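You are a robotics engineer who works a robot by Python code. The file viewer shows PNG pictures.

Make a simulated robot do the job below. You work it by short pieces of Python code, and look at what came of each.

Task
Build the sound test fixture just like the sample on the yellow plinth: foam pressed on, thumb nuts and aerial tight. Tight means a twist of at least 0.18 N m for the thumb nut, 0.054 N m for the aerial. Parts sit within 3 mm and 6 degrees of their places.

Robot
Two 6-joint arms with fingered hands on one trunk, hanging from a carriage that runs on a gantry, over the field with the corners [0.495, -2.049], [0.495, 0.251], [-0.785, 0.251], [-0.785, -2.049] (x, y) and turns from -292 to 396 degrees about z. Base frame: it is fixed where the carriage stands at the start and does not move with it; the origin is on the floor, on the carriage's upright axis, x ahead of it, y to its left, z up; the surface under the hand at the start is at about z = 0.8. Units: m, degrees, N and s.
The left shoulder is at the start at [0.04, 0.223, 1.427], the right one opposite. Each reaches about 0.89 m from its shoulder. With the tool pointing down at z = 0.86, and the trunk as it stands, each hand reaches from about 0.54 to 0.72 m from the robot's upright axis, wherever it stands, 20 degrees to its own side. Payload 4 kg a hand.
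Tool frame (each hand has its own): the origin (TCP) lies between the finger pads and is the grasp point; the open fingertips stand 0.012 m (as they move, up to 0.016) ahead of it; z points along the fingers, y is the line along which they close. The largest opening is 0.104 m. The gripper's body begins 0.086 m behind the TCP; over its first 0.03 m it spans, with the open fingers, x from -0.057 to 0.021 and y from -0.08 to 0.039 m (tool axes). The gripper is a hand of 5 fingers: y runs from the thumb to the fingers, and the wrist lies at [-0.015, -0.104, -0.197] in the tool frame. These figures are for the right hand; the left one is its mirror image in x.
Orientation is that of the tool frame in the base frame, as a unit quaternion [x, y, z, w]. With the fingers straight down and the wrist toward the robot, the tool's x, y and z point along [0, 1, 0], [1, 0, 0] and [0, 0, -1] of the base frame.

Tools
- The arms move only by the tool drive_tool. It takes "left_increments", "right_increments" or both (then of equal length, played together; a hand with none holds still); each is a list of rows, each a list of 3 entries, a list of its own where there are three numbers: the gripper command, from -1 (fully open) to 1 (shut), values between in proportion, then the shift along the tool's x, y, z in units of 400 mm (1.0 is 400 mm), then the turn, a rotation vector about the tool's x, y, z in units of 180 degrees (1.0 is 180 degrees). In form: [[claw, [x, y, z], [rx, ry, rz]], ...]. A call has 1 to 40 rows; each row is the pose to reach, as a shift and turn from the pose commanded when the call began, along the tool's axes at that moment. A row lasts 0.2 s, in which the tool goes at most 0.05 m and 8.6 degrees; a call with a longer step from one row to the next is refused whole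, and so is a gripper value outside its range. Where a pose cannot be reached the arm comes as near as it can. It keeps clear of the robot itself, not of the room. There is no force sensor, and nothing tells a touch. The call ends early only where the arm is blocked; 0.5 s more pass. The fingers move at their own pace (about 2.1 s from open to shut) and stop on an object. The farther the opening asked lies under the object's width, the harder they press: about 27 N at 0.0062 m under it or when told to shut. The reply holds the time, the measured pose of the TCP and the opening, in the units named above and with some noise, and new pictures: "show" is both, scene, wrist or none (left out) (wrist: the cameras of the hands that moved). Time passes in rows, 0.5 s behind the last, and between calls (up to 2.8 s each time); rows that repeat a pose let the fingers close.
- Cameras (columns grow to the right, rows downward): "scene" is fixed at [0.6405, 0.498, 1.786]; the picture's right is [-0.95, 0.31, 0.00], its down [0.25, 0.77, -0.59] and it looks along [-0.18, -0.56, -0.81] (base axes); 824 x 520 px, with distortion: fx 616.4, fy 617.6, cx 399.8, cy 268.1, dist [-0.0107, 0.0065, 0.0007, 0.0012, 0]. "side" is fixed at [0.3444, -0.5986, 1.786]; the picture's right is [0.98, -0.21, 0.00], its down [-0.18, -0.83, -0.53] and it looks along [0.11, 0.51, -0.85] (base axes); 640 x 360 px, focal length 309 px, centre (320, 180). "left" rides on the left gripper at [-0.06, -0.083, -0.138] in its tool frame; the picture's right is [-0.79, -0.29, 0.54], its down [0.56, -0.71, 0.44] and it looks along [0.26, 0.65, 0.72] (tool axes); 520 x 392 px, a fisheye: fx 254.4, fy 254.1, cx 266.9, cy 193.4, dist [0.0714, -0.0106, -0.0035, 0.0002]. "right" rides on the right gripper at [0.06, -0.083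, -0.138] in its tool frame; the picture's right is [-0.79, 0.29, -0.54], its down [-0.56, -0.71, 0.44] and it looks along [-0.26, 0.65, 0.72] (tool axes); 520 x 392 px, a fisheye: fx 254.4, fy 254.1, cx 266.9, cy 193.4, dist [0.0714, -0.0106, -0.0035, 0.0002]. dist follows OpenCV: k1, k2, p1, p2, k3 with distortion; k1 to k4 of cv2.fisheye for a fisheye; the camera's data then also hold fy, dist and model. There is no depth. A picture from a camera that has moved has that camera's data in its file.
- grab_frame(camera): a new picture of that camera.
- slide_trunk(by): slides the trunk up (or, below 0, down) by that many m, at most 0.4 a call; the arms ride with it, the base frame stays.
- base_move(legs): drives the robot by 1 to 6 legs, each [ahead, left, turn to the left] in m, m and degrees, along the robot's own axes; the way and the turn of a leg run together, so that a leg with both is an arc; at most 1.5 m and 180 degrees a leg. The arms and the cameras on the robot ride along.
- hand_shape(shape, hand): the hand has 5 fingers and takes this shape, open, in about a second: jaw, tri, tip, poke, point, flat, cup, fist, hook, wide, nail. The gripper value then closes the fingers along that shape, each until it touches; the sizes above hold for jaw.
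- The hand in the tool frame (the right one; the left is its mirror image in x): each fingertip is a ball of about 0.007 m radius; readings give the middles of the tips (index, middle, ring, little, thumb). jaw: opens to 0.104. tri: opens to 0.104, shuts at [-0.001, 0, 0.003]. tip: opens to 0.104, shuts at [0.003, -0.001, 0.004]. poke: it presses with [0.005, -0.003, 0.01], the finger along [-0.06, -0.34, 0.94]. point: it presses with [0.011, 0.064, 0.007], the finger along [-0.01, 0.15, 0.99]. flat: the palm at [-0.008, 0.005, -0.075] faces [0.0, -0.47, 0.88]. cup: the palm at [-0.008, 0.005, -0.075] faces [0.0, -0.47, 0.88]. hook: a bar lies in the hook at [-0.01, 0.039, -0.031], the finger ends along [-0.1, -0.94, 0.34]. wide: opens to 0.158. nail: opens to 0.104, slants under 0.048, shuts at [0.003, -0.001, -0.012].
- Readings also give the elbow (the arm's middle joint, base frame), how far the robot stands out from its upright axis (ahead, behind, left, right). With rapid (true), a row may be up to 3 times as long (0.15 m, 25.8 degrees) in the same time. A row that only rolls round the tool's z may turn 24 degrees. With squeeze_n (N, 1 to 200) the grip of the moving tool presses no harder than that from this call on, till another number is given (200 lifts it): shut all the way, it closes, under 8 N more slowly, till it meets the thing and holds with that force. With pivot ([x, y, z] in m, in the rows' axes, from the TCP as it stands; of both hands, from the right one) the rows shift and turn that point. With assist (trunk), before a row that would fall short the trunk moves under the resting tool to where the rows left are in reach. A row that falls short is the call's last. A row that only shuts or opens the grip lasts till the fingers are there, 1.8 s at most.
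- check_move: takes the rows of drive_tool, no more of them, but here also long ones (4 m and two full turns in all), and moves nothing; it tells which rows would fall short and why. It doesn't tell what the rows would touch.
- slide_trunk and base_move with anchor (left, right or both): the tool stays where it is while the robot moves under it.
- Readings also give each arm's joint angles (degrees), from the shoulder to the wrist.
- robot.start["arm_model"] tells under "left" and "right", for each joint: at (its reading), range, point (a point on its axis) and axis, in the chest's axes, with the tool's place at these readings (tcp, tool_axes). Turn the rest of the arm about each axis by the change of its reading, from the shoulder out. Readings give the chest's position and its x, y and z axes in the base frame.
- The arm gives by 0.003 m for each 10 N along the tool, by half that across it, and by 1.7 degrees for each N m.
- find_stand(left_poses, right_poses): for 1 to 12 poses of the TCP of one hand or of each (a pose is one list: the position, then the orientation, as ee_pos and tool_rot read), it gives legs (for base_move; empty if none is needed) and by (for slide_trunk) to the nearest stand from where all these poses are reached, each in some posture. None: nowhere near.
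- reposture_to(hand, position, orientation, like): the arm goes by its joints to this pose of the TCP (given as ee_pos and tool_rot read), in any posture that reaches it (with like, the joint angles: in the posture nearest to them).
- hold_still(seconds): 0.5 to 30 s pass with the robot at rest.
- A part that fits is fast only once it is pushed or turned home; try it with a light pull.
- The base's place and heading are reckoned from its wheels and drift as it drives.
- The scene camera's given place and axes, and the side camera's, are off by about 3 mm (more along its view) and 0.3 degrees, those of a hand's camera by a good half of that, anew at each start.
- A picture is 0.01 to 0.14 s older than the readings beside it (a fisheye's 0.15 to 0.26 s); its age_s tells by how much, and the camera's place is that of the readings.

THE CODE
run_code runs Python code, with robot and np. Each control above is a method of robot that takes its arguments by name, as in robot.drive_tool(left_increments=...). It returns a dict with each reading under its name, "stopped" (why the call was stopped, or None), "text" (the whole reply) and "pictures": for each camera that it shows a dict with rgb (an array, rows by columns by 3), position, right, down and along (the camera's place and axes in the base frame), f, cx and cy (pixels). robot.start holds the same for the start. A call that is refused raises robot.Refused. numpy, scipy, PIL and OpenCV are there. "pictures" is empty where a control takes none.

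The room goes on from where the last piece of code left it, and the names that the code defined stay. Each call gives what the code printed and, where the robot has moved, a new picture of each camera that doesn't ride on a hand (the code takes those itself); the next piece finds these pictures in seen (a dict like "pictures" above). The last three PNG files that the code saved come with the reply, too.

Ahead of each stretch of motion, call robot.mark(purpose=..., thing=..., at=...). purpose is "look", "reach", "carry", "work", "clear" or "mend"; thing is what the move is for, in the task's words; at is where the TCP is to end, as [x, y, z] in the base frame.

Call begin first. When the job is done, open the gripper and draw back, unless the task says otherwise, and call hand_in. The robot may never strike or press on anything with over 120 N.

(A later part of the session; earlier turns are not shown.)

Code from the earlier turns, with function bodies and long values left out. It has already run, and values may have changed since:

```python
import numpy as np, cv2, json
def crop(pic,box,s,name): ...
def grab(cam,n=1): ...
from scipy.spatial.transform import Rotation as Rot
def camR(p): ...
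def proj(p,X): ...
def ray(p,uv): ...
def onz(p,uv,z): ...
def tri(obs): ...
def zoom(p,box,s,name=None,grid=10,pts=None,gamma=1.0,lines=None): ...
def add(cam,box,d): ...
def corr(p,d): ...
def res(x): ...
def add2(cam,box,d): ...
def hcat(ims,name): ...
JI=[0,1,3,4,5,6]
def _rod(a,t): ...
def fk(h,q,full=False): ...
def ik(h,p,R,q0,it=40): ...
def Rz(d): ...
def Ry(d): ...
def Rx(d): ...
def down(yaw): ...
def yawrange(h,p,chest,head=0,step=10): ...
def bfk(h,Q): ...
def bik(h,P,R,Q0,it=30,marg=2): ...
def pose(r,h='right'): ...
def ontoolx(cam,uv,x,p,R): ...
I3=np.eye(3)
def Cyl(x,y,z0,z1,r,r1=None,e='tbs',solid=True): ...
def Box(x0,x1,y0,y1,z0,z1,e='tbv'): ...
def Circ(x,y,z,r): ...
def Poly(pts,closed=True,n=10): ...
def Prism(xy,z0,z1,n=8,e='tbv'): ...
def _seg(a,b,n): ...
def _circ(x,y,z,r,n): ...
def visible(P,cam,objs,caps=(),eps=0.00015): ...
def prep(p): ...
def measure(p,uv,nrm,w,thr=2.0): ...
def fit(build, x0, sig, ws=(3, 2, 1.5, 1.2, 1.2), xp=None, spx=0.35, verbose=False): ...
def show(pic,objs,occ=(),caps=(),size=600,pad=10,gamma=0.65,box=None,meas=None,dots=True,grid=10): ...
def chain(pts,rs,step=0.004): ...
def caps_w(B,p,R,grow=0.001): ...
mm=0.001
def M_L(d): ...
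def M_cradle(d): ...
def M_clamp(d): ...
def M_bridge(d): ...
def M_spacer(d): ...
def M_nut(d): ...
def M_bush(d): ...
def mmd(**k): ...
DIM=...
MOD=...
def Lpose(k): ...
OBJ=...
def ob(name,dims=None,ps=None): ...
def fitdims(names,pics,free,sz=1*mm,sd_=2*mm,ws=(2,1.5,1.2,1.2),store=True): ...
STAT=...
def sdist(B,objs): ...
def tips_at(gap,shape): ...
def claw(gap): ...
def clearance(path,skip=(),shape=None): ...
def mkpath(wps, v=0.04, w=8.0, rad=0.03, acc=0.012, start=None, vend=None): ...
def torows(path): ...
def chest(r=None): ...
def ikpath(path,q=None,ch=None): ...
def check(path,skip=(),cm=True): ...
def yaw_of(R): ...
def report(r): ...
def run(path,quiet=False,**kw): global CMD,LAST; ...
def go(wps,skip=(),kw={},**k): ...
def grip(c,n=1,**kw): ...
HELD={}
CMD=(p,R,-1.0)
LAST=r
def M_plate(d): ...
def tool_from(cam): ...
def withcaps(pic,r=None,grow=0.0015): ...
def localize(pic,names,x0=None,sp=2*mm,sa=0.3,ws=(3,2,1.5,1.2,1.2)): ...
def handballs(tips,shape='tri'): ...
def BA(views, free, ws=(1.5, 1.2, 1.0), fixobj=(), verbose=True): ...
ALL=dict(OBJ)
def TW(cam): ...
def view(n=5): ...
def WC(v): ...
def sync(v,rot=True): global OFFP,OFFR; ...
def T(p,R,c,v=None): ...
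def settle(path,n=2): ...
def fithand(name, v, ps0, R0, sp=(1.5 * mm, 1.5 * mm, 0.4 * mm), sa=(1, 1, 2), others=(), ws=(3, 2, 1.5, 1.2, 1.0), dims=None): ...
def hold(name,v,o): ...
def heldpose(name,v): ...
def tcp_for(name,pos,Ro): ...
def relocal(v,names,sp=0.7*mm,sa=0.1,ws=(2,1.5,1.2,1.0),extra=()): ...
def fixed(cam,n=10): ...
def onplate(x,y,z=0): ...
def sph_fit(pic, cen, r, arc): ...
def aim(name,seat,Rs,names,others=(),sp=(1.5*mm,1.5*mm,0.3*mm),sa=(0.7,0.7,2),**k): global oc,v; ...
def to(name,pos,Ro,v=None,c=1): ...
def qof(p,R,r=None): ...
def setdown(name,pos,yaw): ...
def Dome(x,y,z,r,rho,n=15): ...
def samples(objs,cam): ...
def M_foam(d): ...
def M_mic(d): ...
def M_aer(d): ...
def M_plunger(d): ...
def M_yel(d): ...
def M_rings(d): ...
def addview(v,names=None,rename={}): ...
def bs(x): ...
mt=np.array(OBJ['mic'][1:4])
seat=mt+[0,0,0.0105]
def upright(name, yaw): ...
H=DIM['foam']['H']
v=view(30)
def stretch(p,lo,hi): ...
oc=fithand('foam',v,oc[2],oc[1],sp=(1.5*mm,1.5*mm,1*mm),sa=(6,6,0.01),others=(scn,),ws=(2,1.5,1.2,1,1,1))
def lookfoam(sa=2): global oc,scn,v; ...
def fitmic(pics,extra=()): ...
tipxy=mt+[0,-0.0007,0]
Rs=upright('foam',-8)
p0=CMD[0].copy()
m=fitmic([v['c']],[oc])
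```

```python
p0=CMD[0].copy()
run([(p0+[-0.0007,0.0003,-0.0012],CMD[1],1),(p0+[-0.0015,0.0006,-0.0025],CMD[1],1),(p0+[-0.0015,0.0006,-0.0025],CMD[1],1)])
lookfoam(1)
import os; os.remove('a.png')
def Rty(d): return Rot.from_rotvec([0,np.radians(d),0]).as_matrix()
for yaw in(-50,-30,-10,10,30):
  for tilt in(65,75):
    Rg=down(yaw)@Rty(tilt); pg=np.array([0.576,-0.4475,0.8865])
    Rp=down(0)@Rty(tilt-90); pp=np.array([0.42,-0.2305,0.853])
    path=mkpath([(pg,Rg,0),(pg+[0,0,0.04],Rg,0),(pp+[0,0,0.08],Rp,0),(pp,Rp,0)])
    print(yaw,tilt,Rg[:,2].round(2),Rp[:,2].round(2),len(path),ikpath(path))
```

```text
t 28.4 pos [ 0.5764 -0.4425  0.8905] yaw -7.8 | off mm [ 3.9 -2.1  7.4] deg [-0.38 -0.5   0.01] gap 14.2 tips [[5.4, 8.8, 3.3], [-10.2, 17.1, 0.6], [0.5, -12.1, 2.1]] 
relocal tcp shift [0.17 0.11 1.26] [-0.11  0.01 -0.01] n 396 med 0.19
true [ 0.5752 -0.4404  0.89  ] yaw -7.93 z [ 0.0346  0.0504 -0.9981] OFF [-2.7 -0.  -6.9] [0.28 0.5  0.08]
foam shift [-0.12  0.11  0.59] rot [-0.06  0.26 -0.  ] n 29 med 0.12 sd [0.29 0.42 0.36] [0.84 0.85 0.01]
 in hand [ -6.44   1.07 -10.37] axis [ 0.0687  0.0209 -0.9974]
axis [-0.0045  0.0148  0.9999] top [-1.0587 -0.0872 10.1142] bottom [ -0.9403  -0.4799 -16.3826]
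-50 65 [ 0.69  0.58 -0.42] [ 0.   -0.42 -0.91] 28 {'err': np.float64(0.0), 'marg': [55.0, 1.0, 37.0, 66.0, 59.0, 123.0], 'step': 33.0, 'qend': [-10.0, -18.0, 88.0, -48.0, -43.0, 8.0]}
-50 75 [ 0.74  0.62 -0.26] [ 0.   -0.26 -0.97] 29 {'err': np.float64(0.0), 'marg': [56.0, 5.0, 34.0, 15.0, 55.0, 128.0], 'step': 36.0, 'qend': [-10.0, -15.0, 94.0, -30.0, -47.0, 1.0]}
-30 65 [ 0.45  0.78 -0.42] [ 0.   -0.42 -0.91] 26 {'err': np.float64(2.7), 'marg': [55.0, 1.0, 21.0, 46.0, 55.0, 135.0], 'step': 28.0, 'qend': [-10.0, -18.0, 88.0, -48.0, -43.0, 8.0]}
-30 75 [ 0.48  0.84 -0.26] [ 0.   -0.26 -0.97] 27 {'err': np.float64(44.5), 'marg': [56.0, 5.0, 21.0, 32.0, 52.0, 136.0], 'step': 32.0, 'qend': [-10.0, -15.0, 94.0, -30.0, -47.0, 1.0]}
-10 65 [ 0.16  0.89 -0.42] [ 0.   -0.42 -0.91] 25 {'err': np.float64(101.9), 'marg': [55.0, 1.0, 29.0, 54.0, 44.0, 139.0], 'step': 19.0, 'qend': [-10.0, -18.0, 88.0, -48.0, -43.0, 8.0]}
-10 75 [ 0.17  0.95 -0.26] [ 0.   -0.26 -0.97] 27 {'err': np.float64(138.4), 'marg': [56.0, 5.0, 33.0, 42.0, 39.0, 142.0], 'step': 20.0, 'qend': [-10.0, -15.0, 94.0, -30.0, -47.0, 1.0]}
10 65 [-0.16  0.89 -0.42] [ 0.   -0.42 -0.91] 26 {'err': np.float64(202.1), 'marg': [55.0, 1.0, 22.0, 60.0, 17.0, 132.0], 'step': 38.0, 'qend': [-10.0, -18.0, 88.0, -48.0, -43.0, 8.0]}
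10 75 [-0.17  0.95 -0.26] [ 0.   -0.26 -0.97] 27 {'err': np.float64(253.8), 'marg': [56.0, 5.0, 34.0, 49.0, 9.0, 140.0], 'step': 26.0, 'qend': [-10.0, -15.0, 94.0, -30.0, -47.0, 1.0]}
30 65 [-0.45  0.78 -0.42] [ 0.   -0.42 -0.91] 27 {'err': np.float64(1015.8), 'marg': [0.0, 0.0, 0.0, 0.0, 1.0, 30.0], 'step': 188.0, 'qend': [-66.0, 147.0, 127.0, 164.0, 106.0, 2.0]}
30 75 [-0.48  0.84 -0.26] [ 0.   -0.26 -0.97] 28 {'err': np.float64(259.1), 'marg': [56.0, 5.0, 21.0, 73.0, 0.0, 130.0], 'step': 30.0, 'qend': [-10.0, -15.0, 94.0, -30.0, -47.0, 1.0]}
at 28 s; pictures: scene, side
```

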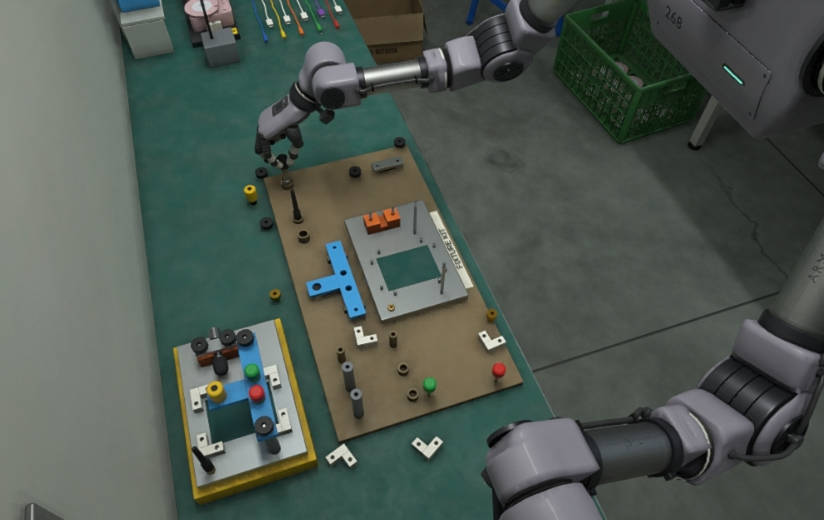

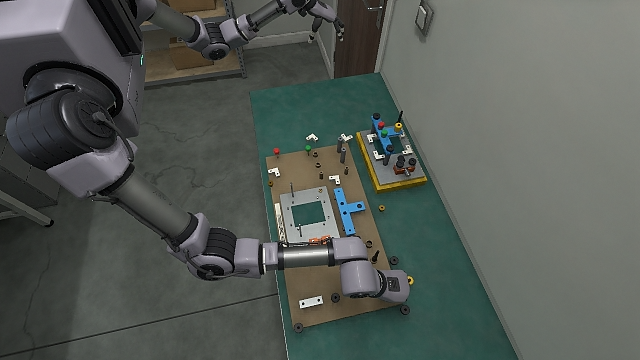

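```python
def armballs(q,ch=None):
    c,A=ch or chest(); pc,Rc,Ax,Pp=fk('right',q,True)
    w1=Pp[4]+Ax[4]*((Pp[3]-Pp[4])@Ax[4])
    return np.array(chain([c+A@Pp[2],c+A@Pp[3],c+A@w1,c+A@Pp[4],c+A@Pp[5]],[.06,.045,.05,.05,.045],0.02))
def armclear(path,q=None,ch=None):
    c,A=ch or chest(); q=np.array(LAST['right_joint angles'])[JI] if q is None else q; best=9;Q=[]
    objs=[ob(k) for k in OBJ if k not in HELD]+STAT
    for p,R,_ in path:
        q,e=ik('right',A.T@(p-c),A.T@R,q); Q.append(q); best=min(best,sdist(armballs(q,ch),objs).min())
    return round(best*1e3),np.array(Q)
for yaw in(-45,-60,-75):
  for tilt in(68,):
    Rg=down(yaw)@Rty(tilt); pg=np.array([0.576,-0.4475,0.8865])
    Rp=down(0)@Rty(tilt-90); pp=np.array([0.42,-0.2305,0.853])
    path=mkpath([(pg,Rg,claw(0.04)),(pg+[0,0,0.04],Rg,0.6),(pp+[0,0,0.08],Rp,0.6),(pp,Rp,0.6)])
    a,Q=armclear(path); print(yaw,tilt,len(path),ikpath(path),a,clearance(path,skip=('mic',)))
    print(Q[::3].round(0))
```

```text
-45 68 28 {'err': np.float64(0.0), 'marg': [55.0, 2.0, 36.0, 38.0, 57.0, 134.0], 'step': 29.0, 'qend': [-10.0, -17.0, 90.0, -43.0, -44.0, 5.0]} 41 {'cradle': np.float64(-0.5), 'plate': np.float64(9.0), 'stat': np.float64(25.7)}
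[[ 17.  20.  68.  24. -48.   1.]
 [ 14.  25.  68.  40. -40.   6.]
 [ 12.  28.  64.  68. -29.   4.]
 [ 13.  31.  52. 115. -25. -21.]
 [  2.  30.  77.  77. -17.  18.]
 [ -5.  23.  92.  31. -29.  38.]
 [ -8.  12. 104.   8. -47.  28.]
 [ -8.  -7. 108. -16. -58.   6.]
 [-11. -21. 102. -39. -52.  -5.]
 [-10. -17.  90. -43. -44.   5.]]
-60 68 30 {'err': np.float64(13.6), 'marg': [55.0, 2.0, 37.0, 100.0, 59.0, 75.0], 'step': 52.0, 'qend': [-10.0, -17.0, 90.0, -43.0, -44.0, 5.0]} 41 {'cradle': np.float64(-0.5), 'plate': np.float64(9.0), 'stat': np.float64(25.7)}
[[ 17.  20.  68.  23. -48.   1.]
 [ 13.  23.  69.  33. -38.  12.]
 [  8.  24.  69.  43. -23.  24.]
 [  6.  23.  66.  55.  -8.  32.]
 [  3.  19.  66.   9.   2.  86.]
 [ -5.  19.  84.   5. -16.  71.]
 [ -8.  13.  98.   1. -34.  48.]
 [ -9.   2. 106. -10. -50.  24.]
 [ -9. -15. 107. -28. -56.   0.]
 [-11. -19.  96. -41. -47.   0.]]
-75 68 32 {'err': np.float64(153.9), 'marg': [55.0, 2.0, 37.0, 67.0, 60.0, 0.0], 'step': 101.0, 'qend': [-10.0, -17.0, 90.0, -43.0, -44.0, 5.0]} 25 {'cradle': np.float64(-0.5), 'plate': np.float64(9.0), 'stat': np.float64(25.7)}
[[ 17.  20.  68.  23. -48.   2.]
 [ 12.  22.  70.  26. -37.  17.]
 [  7.  20.  69.  20. -20.  42.]
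 [  6.  15.  61.  -3.  -4.  81.]
 [  4.   9.  62.   5.  -1.  87.]
 [ -2.  20.  67. -80. -12. 170.]
 [ -7.  12.  87. -28. -23.  87.]
 [-10.   5. 100. -18. -38.  48.]
 [-10.  -7. 106. -23. -50.  19.]
 [-10. -20. 106. -36. -55.  -5.]
 [-10. -17.  92. -42. -45.   4.]]
at 28 s; pictures: none, as the robot has not moved
```

```python
setdown('foam',mt+[0,0,0.010],0)
OFFP=np.array([-0.8,-0.5,-1.5])*mm; OFFR=I3
TILT=66; Rg=down(-42)@Rty(TILT); hdir=Rg[:,2]*[1,1,0]; hdir/=np.linalg.norm(hdir)
pgm=np.array([mt[0],mt[1],0.8885])-0.0026*hdir
robot.mark(purpose='reach',thing='microphone with foam',at=pgm.tolist())
up=(CMD[0]+[0.002,-0.0005,0.0055],CMD[1],1)
p1=[((CMD[0]+up[0])/2,CMD[1],1),up,(up[0],up[1],claw(0.044))]
p2=settle(mkpath([T(pgm,Rg,claw(0.044))],start=p1[-1]),2)
print(clearance(p2),ikpath(p2),armclear(p2)[0]); print(robot.check_move(right_increments=torows(p1+p2))['text'][:200])
```

```text
{'foam': np.float64(7.9), 'mic': np.float64(12.5), 'stat': np.float64(39.1)} {'err': np.float64(0.0), 'marg': [78.0, 44.0, 44.0, 40.0, 66.0, 145.0], 'step': 16.0, 'qend': [15.0, 32.0, 46.0, 124.0, -30.0, -27.0]} 79
every row is in reach
right fingertips at the last pose, as now bent (base frame): [[0.584, -0.453, 0.892], [0.585, -0.463, 0.878], [0.524, -0.5, 0.889], [0.514, -0.506, 0.877], [0.566, -0.441, 0.887]
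at 28 s; pictures: scene, side
```

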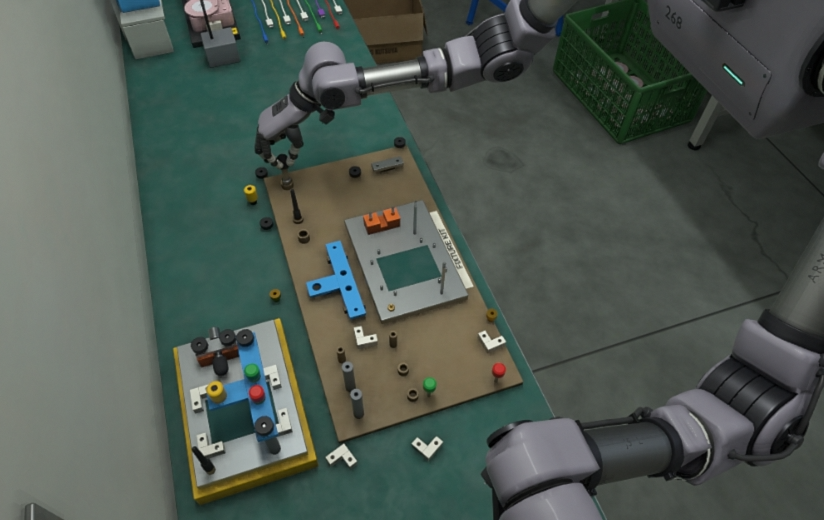

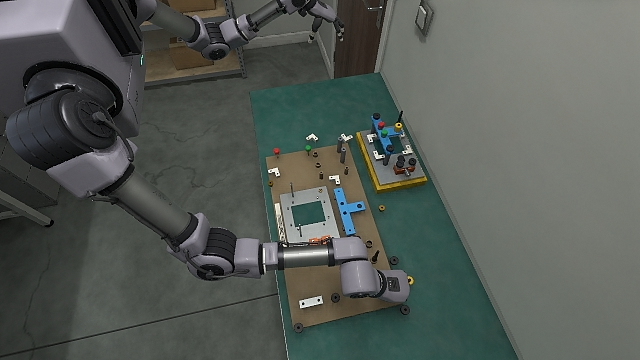

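```python
p1=[((CMD[0]+up[0])/2,CMD[1],1),up,(up[0],up[1],claw(0.046))]
p2=settle(mkpath([T(pgm,Rg,claw(0.046))],start=p1[-1],w=6.5),2)
run(p1+p2)
v=view(10); relocal(v,['nut1','nut2','yel','ringm','ringa','aer','ringy','bush2','bridge'],sp=1.2*mm,sa=0.15,ws=(3,2,1.5,1.2,1)); sync(v); print((v['p']-pgm)*1e3)
hcat([show(v['c'],[ob(k) for k in('foam','mic','ringm','yel','nut1','nut2','aer','ringa')],caps=v['caps'],size=900,box=(0,0,400,392),grid=50),show(fixed('scene'),[ob('foam'),ob('mic')],caps=v['caps'],size=600,pad=15)],'a.png')
```

```text
t 33.5 pos [ 0.5739 -0.4504  0.8882] yaw -42.4 | off mm [ 0.4 -0.7  1.2] deg [ 0.01  0.08 -0.44] gap 45.8 tips [[7.5, 30.0, 3.9], [-10.0, 29.4, 3.9], [-0.2, -31.2, 2.7]] 
relocal tcp shift [-0.46  1.02 -1.67] [0.14 0.1  0.12] n 316 med 0.17
true [ 0.5745 -0.4485  0.8885] yaw -42.24 z [ 0.6133  0.6766 -0.4075] OFF [-1.  -1.3 -1.5] [-0.04 -0.11  0.24]
[0.2006 0.7694 0.026 ]
at 34 s; pictures: scene, side, a.png
```

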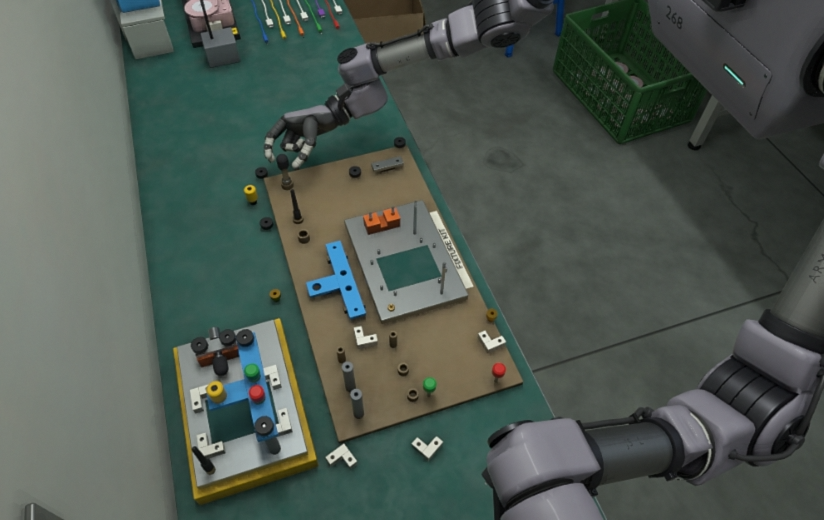

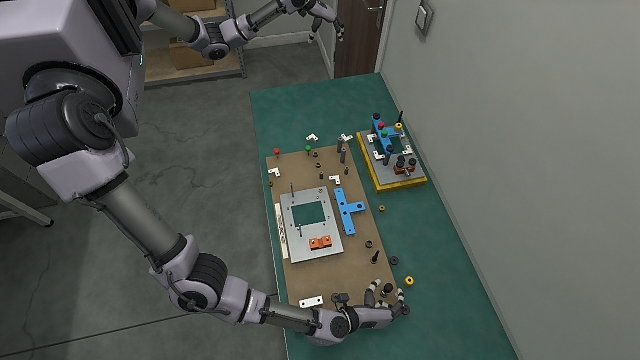

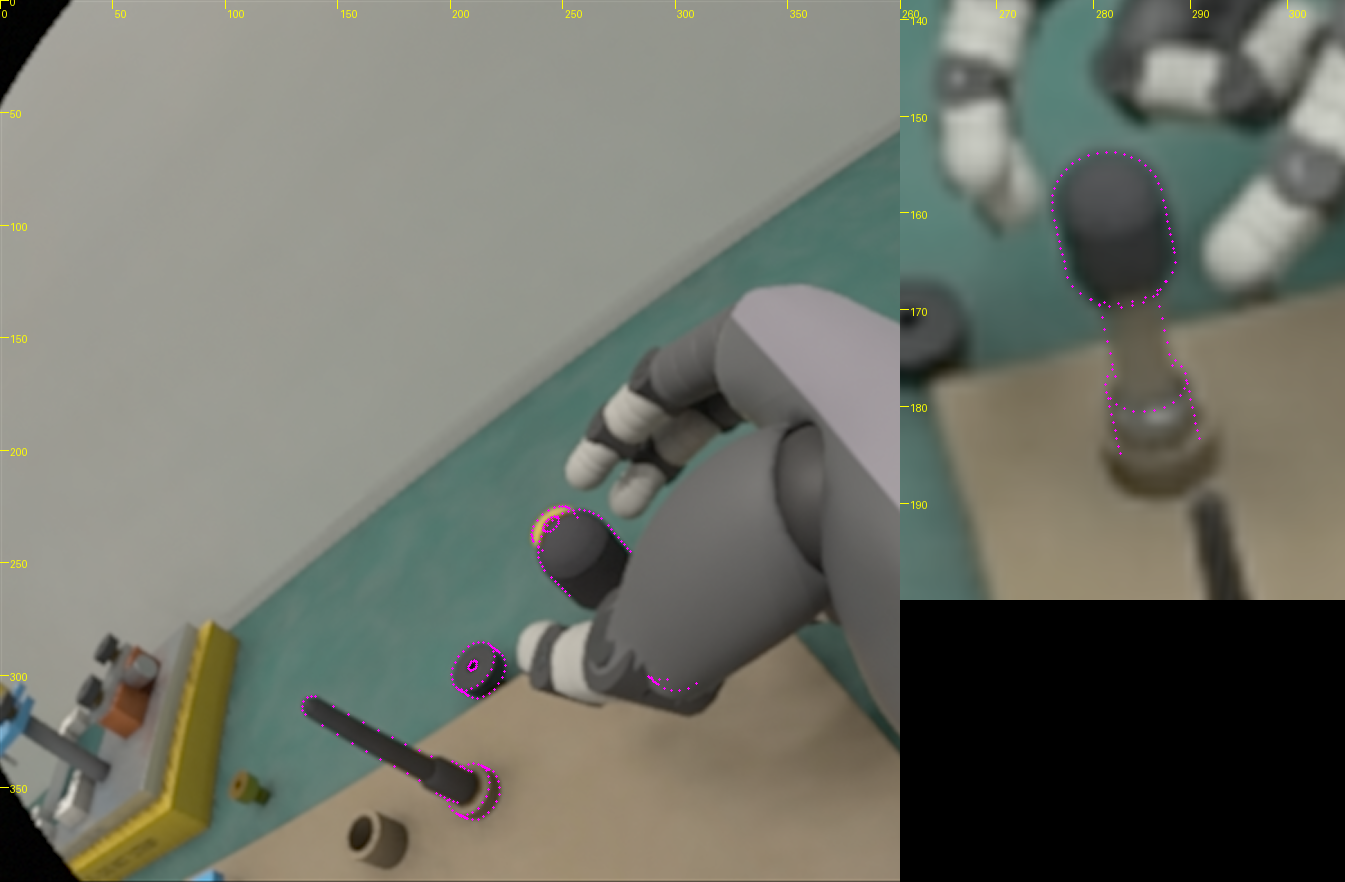

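```python
addview(v,rename={'cradle':'cradle2','foam':'foam2'}); ALL['foam2']=list(OBJ['foam'])
grip(1,n=3,squeeze_n=20)
robot.mark(purpose='carry',thing='microphone with foam',at=[0.420,-0.2285,0.852])
run(settle(mkpath([(CMD[0]+[0,0,0.022],CMD[1],1)],v=0.006,acc=0.003),1))
def M_micf(d):
    f=[dict(p) for p in M_foam(DIM['foam'])]
    f[0]['z0']+=0.010; f[0]['z1']+=0.010; f[1]['z']+=0.010
    m=M_mic(DIM['mic'])[2:]; m[-1]['e']='tsb'
    return f+m
MOD['micf']=M_micf; DIM['micf']={}
OBJ['micf']=['micf',*mt,0]; del OBJ['mic'],OBJ['foam']; HELD['micf']=(np.zeros(3),I3)
v=view(10); relocal(v,['nut1','nut2','yel','ringa','aer','ringy','bush2','bridge'],sp=1.2*mm,sa=0.15,ws=(3,2,1.5,1.2,1)); sync(v)
scn=fixed('scene',20); sdn=fixed('side',20); v['caps']=caps_w(handballs(v['tips']),v['p'],v['R'],0.0003)
oc=fithand('micf',v,mt+[0,0,v['p'][2]-0.8885],I3,sp=(2*mm,2*mm,1*mm),sa=(3,3,0.01),others=(scn,sdn)); hold('micf',v,oc)
hcat([show(v['c'],[oc],caps=v['caps'],size=500,pad=12),show(scn,[oc],caps=v['caps'],size=600,pad=12),show(sdn,[oc],caps=v['caps'],size=400,pad=8)],'a.png')
```

```text
t 35.8 pos [ 0.574  -0.4503  0.8883] yaw -42.3 | off mm [ 0.5 -0.6  1.3] deg [ 0.01  0.19 -0.27] gap 16.8 tips [[7.4, 15.4, 5.1], [-10.0, 14.4, 4.2], [-0.1, -16.9, 2.5]] 
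t 37.3 pos [ 0.5744 -0.4507  0.9098] yaw -42.3 | off mm [ 0.9 -1.   0.8] deg [ 0.01  0.19 -0.27] gap 16.7 tips [[7.5, 15.0, 2.7], [-10.0, 14.4, 4.2], [-0.1, -16.9, 2.5]] 
relocal tcp shift [ 0.14  1.88 -1.39] [0.1  0.12 0.06] n 270 med 0.16
true [ 0.5742 -0.4482  0.9094] yaw -42.25 z [ 0.6127  0.6771 -0.4077] OFF [-0.7 -1.6 -0.4] [-0.12 -0.22  0.25]
micf shift [-2.45  1.38  1.47] rot [ 0.75 -3.82 -0.  ] n 185 med 0.34 sd [0.17 0.07 0.13] [0.14 0.22 0.01]
 in hand [ 3.1  -1.98 -0.03] axis [ 0.8886 -0.0446 -0.4564]
at 37 s; pictures: scene, side, a.png
```

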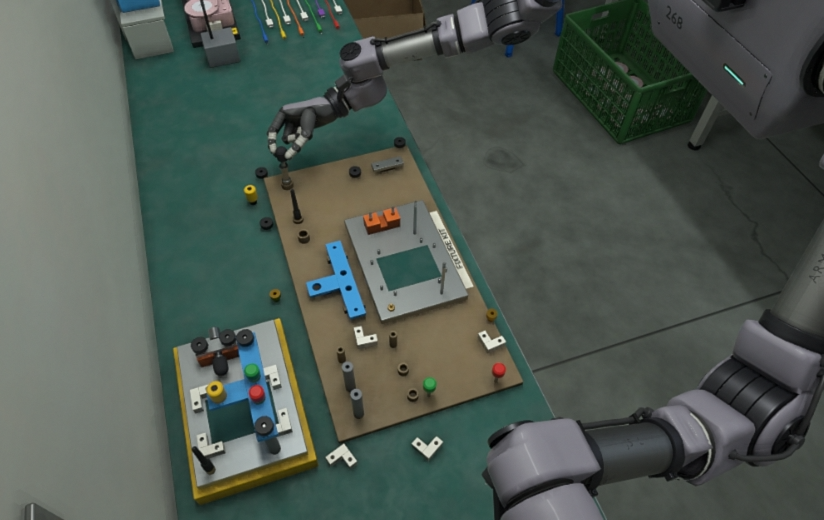

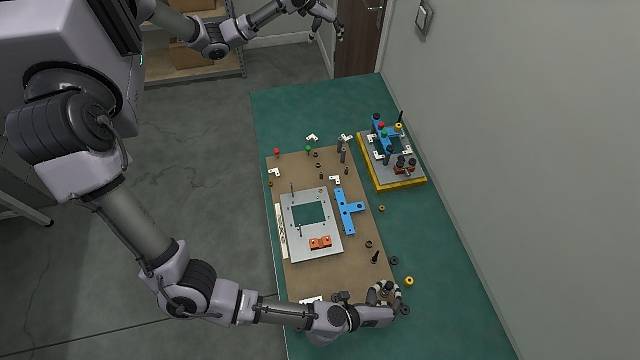

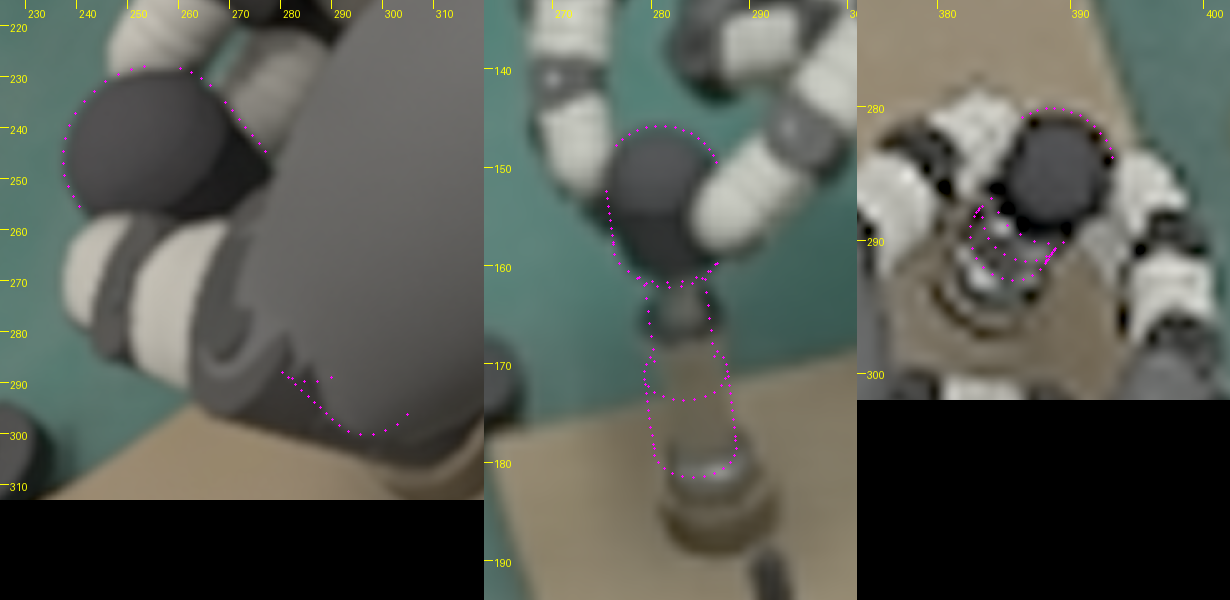

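```python
del OBJ['micf'],HELD['micf']; OBJ['mic']=['mic',*mt,0]; OBJ['foam']=['foam',*mt,0]
HELD['foam']=(v['R'].T@(mt+[0,0,0.031]-v['p']),v['R'].T)
LM=['nut1','nut2','yel','ringa','aer','ringy','bush2','bridge']
def lookfoam2(sa=2,sp=1*mm,pic=True):
    global v,oc,scn,sdn,m
    v=view(15); relocal(v,LM,sp=1.2*mm,sa=0.15,ws=(3,2,1.5,1.2,1)); sync(v)
    scn=fixed('scene',25); sdn=fixed('side',25); v['caps']=caps_w(handballs(v['tips']),v['p'],v['R'],0.0003)
    oc=fithand('foam',v,*heldpose('foam',v),sp=(sp,sp,sp),sa=(sa,sa,0.01),others=(scn,sdn),ws=(2,1.5,1.2,1,1)); hold('foam',v,oc)
    print('axis',oc[1][:,2],'top',(oc[2]-mt)*1e3,'bottom',(oc[2]-H*oc[1][:,2]-mt)*1e3)
    m=fitmic([scn,sdn],[oc])
    if pic: hcat([show(v['c'],[oc],caps=v['caps'],size=400,pad=12),show(scn,[oc,m],caps=v['caps'],size=600,pad=8),show(sdn,[oc,m],caps=v['caps'],size=400,pad=6)],'a.png')
lookfoam2(3,2*mm)
```

```text
relocal tcp shift [ 0.12  1.86 -1.37] [0.1  0.12 0.06] n 270 med 0.15
true [ 0.5742 -0.4482  0.9094] yaw -42.25 z [ 0.6127  0.6771 -0.4077] OFF [-0.7 -1.5 -0.4] [-0.12 -0.22  0.25]
foam shift [-2.27  0.91  1.32] rot [ 2.85  0.38 -0.  ] n 81 med 0.13 sd [0.38 0.2  0.13] [0.88 1.44 0.01]
 in hand [12.1  -1.58 -4.29] axis [ 0.8989  0.034  -0.4367]
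axis [ 0.0066 -0.0497  0.9987] top [-2.2929  0.888  32.3324] bottom [-2.4671  2.2043  5.8657]
mic lean [ 0.86 -0.41] [0.37 0.29] tip [-0.6  -0.86 -0.01] n 169
at 37 s; pictures: a.png
```

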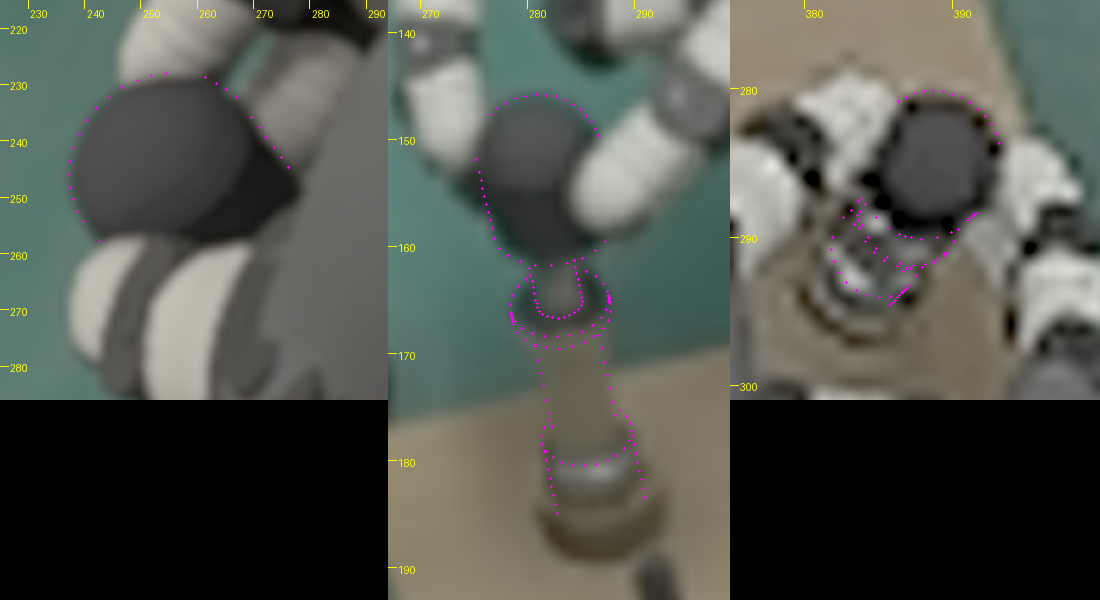

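```python
robot.mark(purpose='mend',thing='foam',at=(v['p']+[0.002,-0.0025,-0.022]).tolist())
def straighten(Ro):
    a=np.cross(Ro[:,2],[0,0,1.]); s=np.linalg.norm(a); return Rot.from_rotvec(a/max(s,1e-12)*np.arcsin(s)).as_matrix()@Ro
Rs=straighten(oc[1]); tipxy=mt+[-0.0003,-0.0004,0]
run(settle(mkpath([to('foam',tipxy+[0,0,H+0.0015],Rs,0.002)],v=0.003),2),squeeze_n=27)
lookfoam2(1.5)
```

```text
t 38.4 pos [ 0.5763 -0.4533  0.905 ] yaw -41.9 | off mm [ 0.7 -1.6  0.2] deg [ 0.19 -0.01  0.12] gap 14.7 tips [[6.5, 14.5, 4.1], [-9.3, 14.6, 3.1], [-0.4, -17.0, 3.9]] 
relocal tcp shift [ 1.28  0.97 -1.08] [ 0.01  0.07 -0.07] n 261 med 0.15
true [ 0.5772 -0.4509  0.9057] yaw -41.83 z [ 0.6129  0.6613 -0.4326] OFF [-1.6 -0.7 -0.9] [-0.23  0.05 -0.15]
foam shift [-0.04  0.27 -0.51] rot [-1.15  0.68 -0.  ] n 75 med 0.14 sd [0.3  0.18 0.14] [0.79 1.06 0.01]
 in hand [11.72 -1.81 -3.91] axis [ 0.9089  0.0294 -0.4161]
axis [0.0072 0.0181 0.9998] top [ 0.459  -0.9607 28.0142] bottom [ 0.2679 -1.4415  1.5192]
mic lean [ 1.66 -0.45] [0.41 0.3 ] tip [-0.59 -1.66 -0.03] n 144
at 38 s; pictures: scene, side, a.png
```

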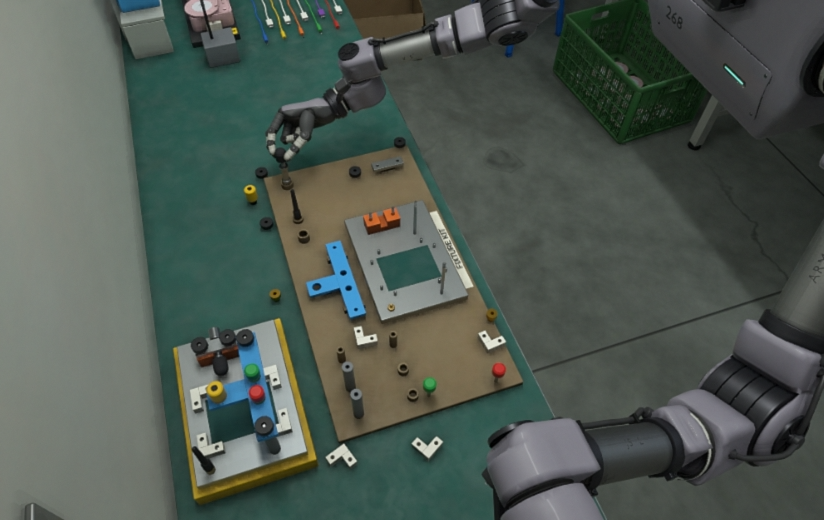

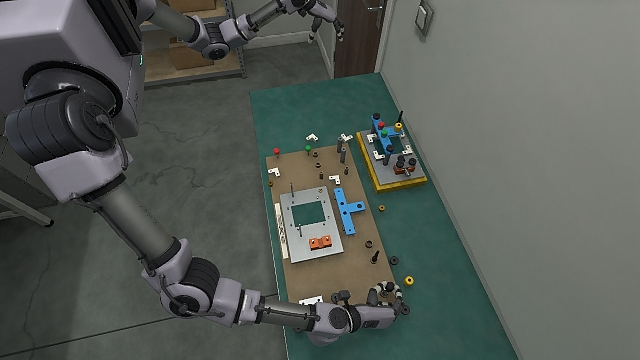

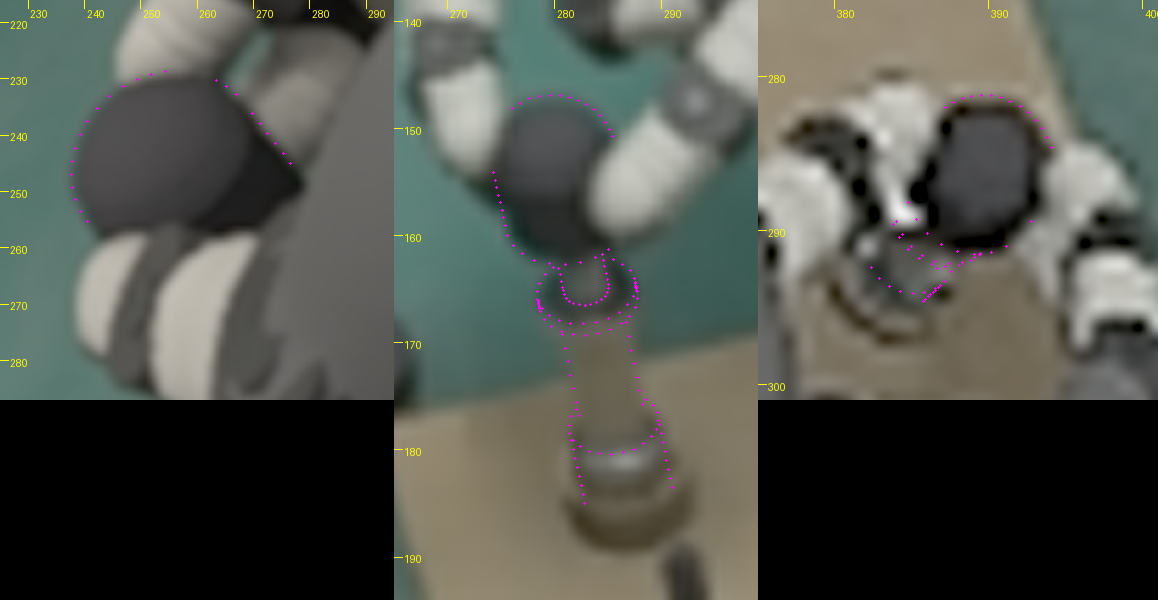

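```python
p0=CMD[0].copy()
run(settle(mkpath([(p0+[-0.0005,0.001,-0.0008],CMD[1],1),(p0+[-0.0005,0.001,-0.007],CMD[1],1)],v=0.0017,rad=0.0004),1))
lookfoam2(1,pic=False)
```

```text
t 39.7 pos [ 0.5761 -0.4511  0.8973] yaw -41.9 | off mm [ 1.  -0.4 -0.5] deg [ 0.19 -0.01  0.12] gap 14.7 tips [[6.5, 14.5, 4.1], [-10.3, 13.1, 3.4], [-0.4, -17.0, 3.9]] 
relocal tcp shift [ 0.71  0.49 -0.2 ] [-0.04  0.13  0.1 ] n 276 med 0.16
true [ 0.5764 -0.4492  0.8992] yaw -41.82 z [ 0.613   0.6613 -0.4325] OFF [-1.3 -1.5 -1.5] [-0.21  0.08 -0.17]
foam shift [ 0.09  0.07 -0.14] rot [-0.31  0.45 -0.  ] n 71 med 0.21 sd [0.28 0.16 0.16] [0.68 0.85 0.01]
 in hand [11.64 -1.79 -3.75] axis [ 0.9126  0.0317 -0.4075]
axis [0.0146 0.0239 0.9996] top [-0.2612  0.828  21.4093] bottom [-0.6479  0.1937 -5.0803]
mic lean [-0.12 -0.22] [0.43 0.32] tip [-0.27  0.23 -0.  ] n 119
at 40 s; pictures: scene, side
```

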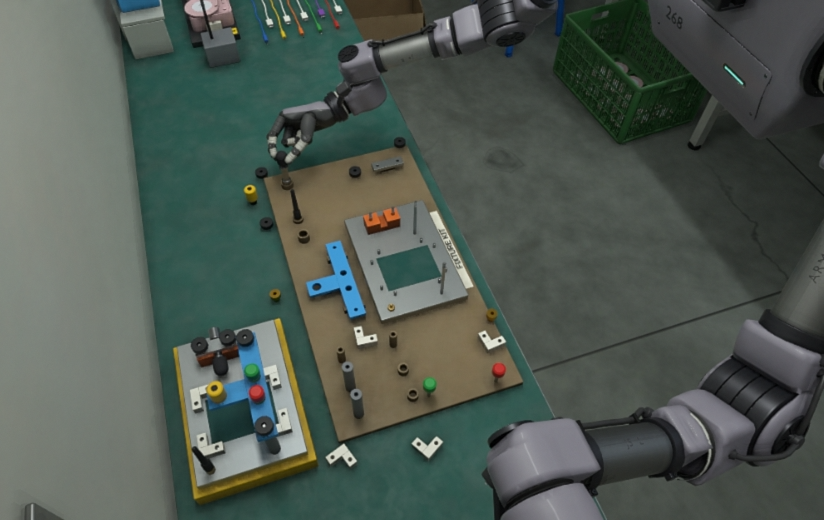

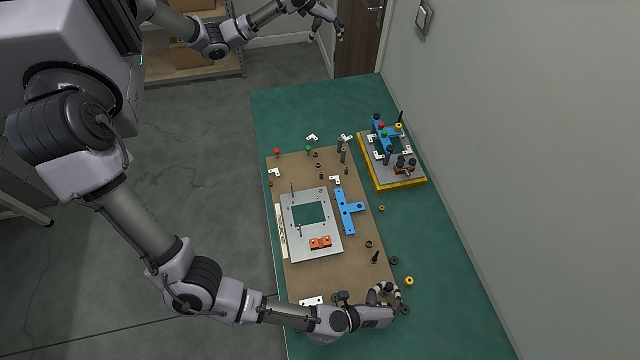

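```python
robot.mark(purpose='work',thing='foam',at=(v['p']+[0,0,-0.0114]).tolist())
p0=CMD[0].copy()
run(mkpath([(p0+[0.0003,-0.0005,-0.0105],CMD[1],1)],v=0.0025))
lookfoam2(1,pic=False); pseat=CMD[0].copy()
run(settle(mkpath([(pseat+[-0.002,0.001,-0.0095],CMD[1],1)],v=0.002),2))
lookfoam2(1.5)
```

```text
t 41.2 pos [ 0.5777 -0.4517  0.8877] yaw -41.9 | off mm [ 2.3 -0.5  0.4] deg [ 0.15 -0.14  0.04] gap 14.3 tips [[6.5, 14.5, 4.1], [-10.3, 13.1, 3.4], [0.2, -15.8, 3.4]] 
relocal tcp shift [ 1.33  1.86 -0.57] [ 0.    0.15 -0.02] n 306 med 0.17
true [ 0.5773 -0.4498  0.8884] yaw -41.81 z [ 0.6132  0.6619 -0.4313] OFF [-1.9 -1.4 -1.1] [-0.28  0.12 -0.17]
foam shift [ 0.1  -0.16  0.5 ] rot [ 0.95  0.02 -0.  ] n 72 med 0.11 sd [0.26 0.16 0.14] [0.71 0.84 0.01]
 in hand [12.07 -1.59 -4.02] axis [ 0.9072  0.0431 -0.4184]
axis [0.0144 0.0061 0.9999] top [ 0.7442  0.0892 11.0444] bottom [  0.3635  -0.072  -15.4523]
mic lean [1.26 0.54] [0.59 0.58] tip [ 0.66 -1.45 -0.02] n 61
t 42.6 pos [ 0.5777 -0.4534  0.8859] yaw -41.9 | off mm [ 4.3 -3.2  8.1] deg [ 0.38 -0.66  0.07] gap 13.8 tips [[6.5, 14.5, 4.1], [-10.3, 13.1, 3.4], [2.1, -16.8, 3.1]] 
relocal tcp shift [ 0.53  0.19 -0.71] [ 0.03  0.13 -0.  ] n 302 med 0.18
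true [ 0.5783 -0.4509  0.8855] yaw -41.81 z [ 0.6168  0.663  -0.4243] OFF [-4.9  0.8 -7.8] [-0.4   0.63 -0.19]
foam shift [0.22 0.05 1.44] rot [ 1.5   0.45 -0.  ] n 76 med 0.14 sd [0.3  0.19 0.14] [0.84 1.08 0.01]
 in hand [13.44 -1.4  -4.46] axis [ 0.9001  0.0664 -0.4307]
axis [ 0.0133 -0.0222  0.9997] top [ 1.8902 -1.0676  9.642 ] bottom [  1.539   -0.4802 -16.8492]
mic lean [1.04 1.06] [0.57 0.64] tip [ 1.21 -1.36 -0.02] n 57
at 43 s; pictures: scene, side, a.png
```

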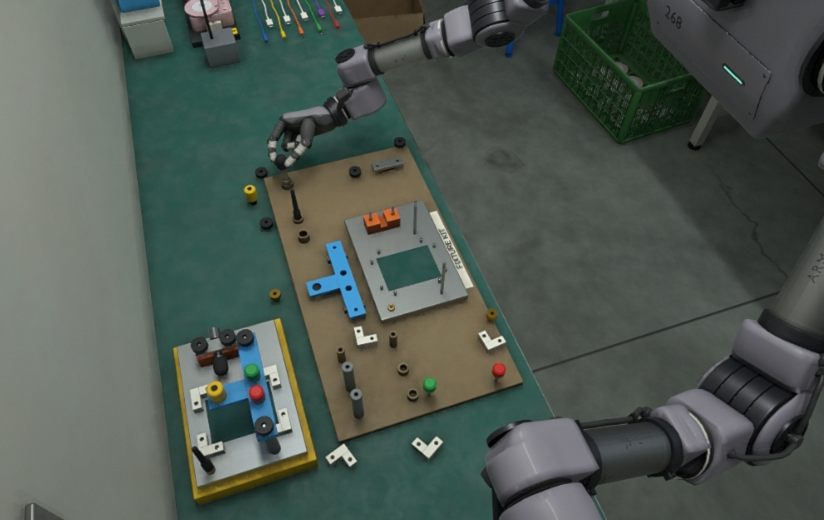

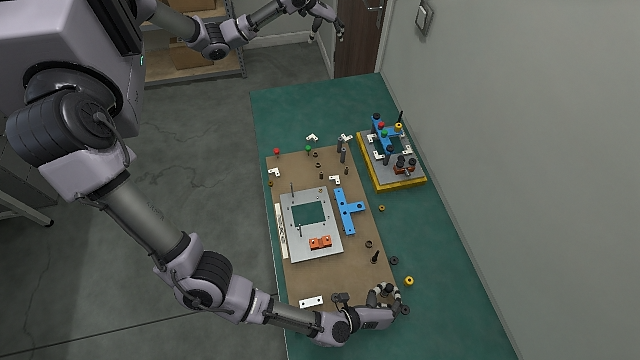

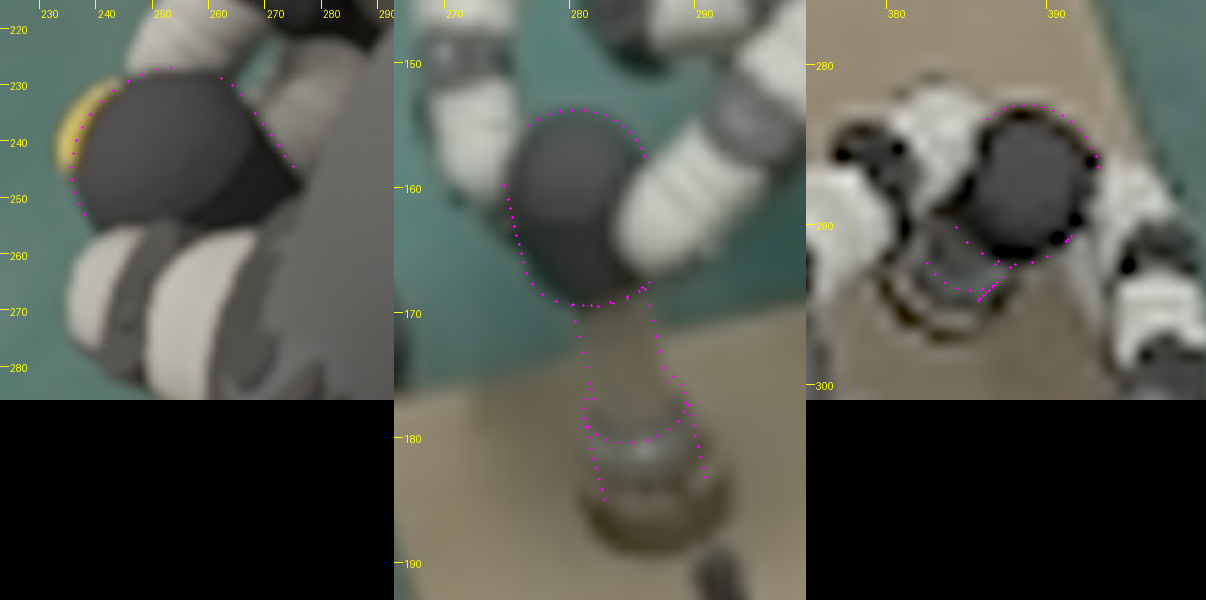

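```python
robot.mark(purpose='work',thing='foam',at=(v['p']+[0,0,0.007]).tolist())
run(settle(mkpath([(pseat+[-0.0006,-0.0002,-0.001],CMD[1],1),(pseat+[-0.0006,-0.0002,0.006],CMD[1],1)],v=0.003,rad=0.001),1))
lookfoam2(1.5)
hcat([zoom(scn,(268,145,302,195),14,gamma=0.7),zoom(sdn,(374,276,400,302),20,gamma=0.7)],'a.png')
```

```text
t 44.3 pos [ 0.5758 -0.4529  0.8936] yaw -41.9 | off mm [ 1.  -1.5  0.3] deg [ 0.11 -0.05  0.06] gap 13.2 tips [[6.8, 13.3, 4.4], [-10.3, 13.1, 3.4], [-2.0, -16.8, 3.2]] 
relocal tcp shift [ 1.63  0.85 -3.02] [0.01 0.09 0.07] n 300 med 0.17
true [ 0.5749 -0.4499  0.8946] yaw -41.85 z [ 0.6123  0.6611 -0.4336] OFF [-0.1 -1.5 -1.4] [-0.24 -0.05 -0.13]
foam shift [-0.    0.03 -1.12] rot [-1.   -0.11  0.  ] n 66 med 0.36 sd [0.35 0.25 0.17] [0.94 1.1  0.01]
 in hand [12.44 -1.46 -3.95] axis [ 0.9057  0.0533 -0.4205]
axis [ 0.0233 -0.0019  0.9997] top [-1.3255  0.0609 17.619 ] bottom [-1.9417  0.1103 -8.8738]
mic lean [ 2.24 -2.09] [0.41 0.39] tip [-2.47 -2.74 -0.1 ] n 103
at 44 s; pictures: scene, side, a.png
```

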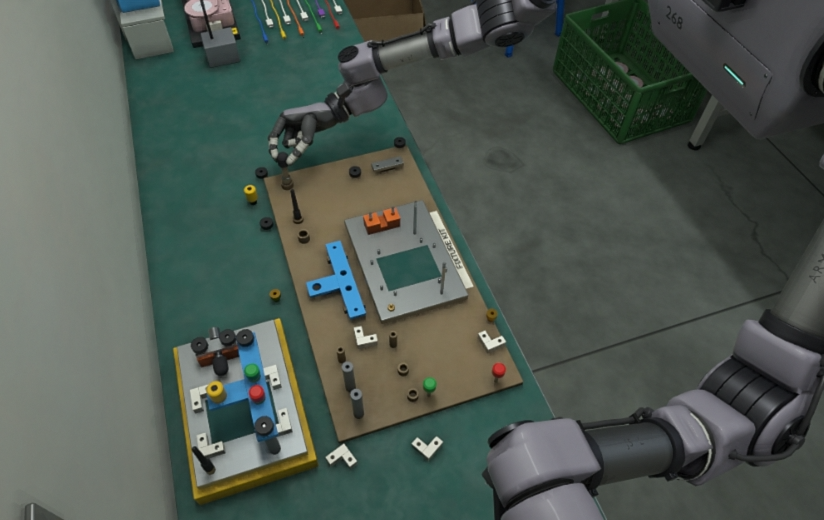

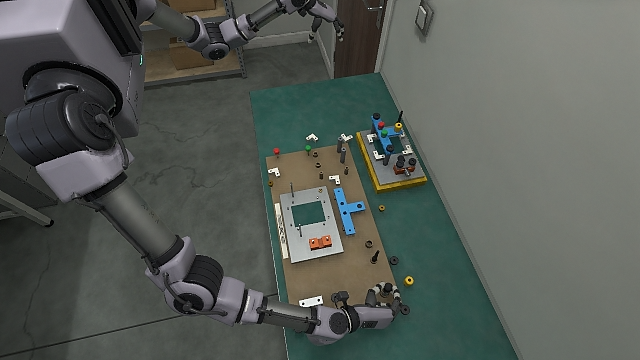

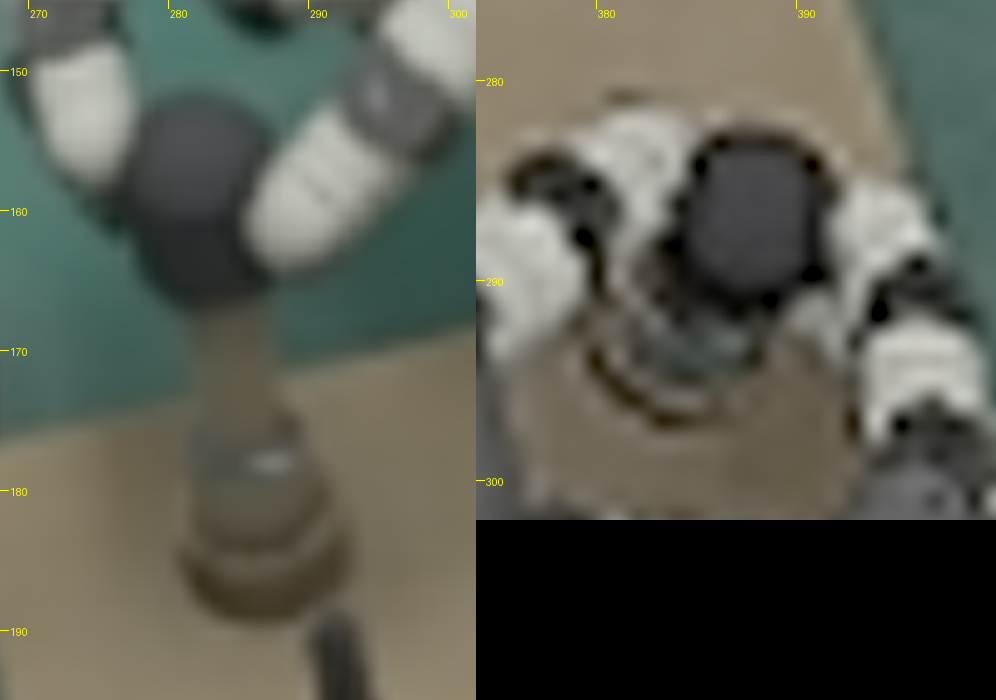

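```python
robot.mark(purpose='carry',thing='microphone with foam',at=[0.420,-0.2285,0.852])
ft=HELD.pop('foam'); del OBJ['mic'],OBJ['foam']; OBJ['micf']=['micf',*mt,0]
HELD['micf']=(ft[0]-0.0098*(v['R'].T@[0,0,1]),v['R'].T)
run(settle(mkpath([(CMD[0]+[0.0008,0,0.006],CMD[1],1),(CMD[0]+[0.0008,0,0.028],CMD[1],1)],v=0.008,acc=0.003,rad=0.002),1))
v=view(15); relocal(v,LM,sp=1.2*mm,sa=0.15,ws=(3,2,1.5,1.2,1)); sync(v)
scn=fixed('scene',25); sdn=fixed('side',25); v['caps']=np.vstack([caps_w(handballs(v['tips']),v['p'],v['R'],0.0003),caps_w(np.array([[-0.003,-0.024,-0.045,0.016]]),v['p'],v['R'])])
oc=fithand('micf',v,*heldpose('micf',v),sp=(1*mm,1*mm,0.5*mm),sa=(2,2,0.01),others=(scn,sdn),ws=(2,1.5,1.2,1,1)); hold('micf',v,oc)
hcat([show(v['c'],[oc],caps=v['caps'],size=500,pad=12),show(scn,[oc],caps=v['caps'],size=600,pad=8),show(sdn,[oc],caps=v['caps'],size=400,pad=6)],'a.png')
```

```text
t 45.6 pos [ 0.5777 -0.4525  0.9227] yaw -41.9 | off mm [ 2.1 -1.1  1.4] deg [ 0.11 -0.05  0.06] gap 13.2 tips [[6.8, 13.9, 4.2], [-10.3, 13.1, 3.4], [-1.6, -16.6, 2.6]] 
relocal tcp shift [ 0.86  2.1  -2.22] [ 0.15  0.06 -0.02] n 257 med 0.14
true [ 0.5776 -0.4492  0.9219] yaw -41.81 z [ 0.612   0.6615 -0.4335] OFF [-2.  -2.1 -0.7] [-0.23 -0.04 -0.17]
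micf shift [-0.81 -0.06 -0.75] rot [-0.15  0.47 -0.  ] n 167 med 0.18 sd [0.15 0.08 0.11] [0.16 0.22 0.01]
 in hand [ 2.7  -2.39  0.08] axis [ 0.9035  0.0392 -0.4268]
at 46 s; pictures: scene, side, a.png
```

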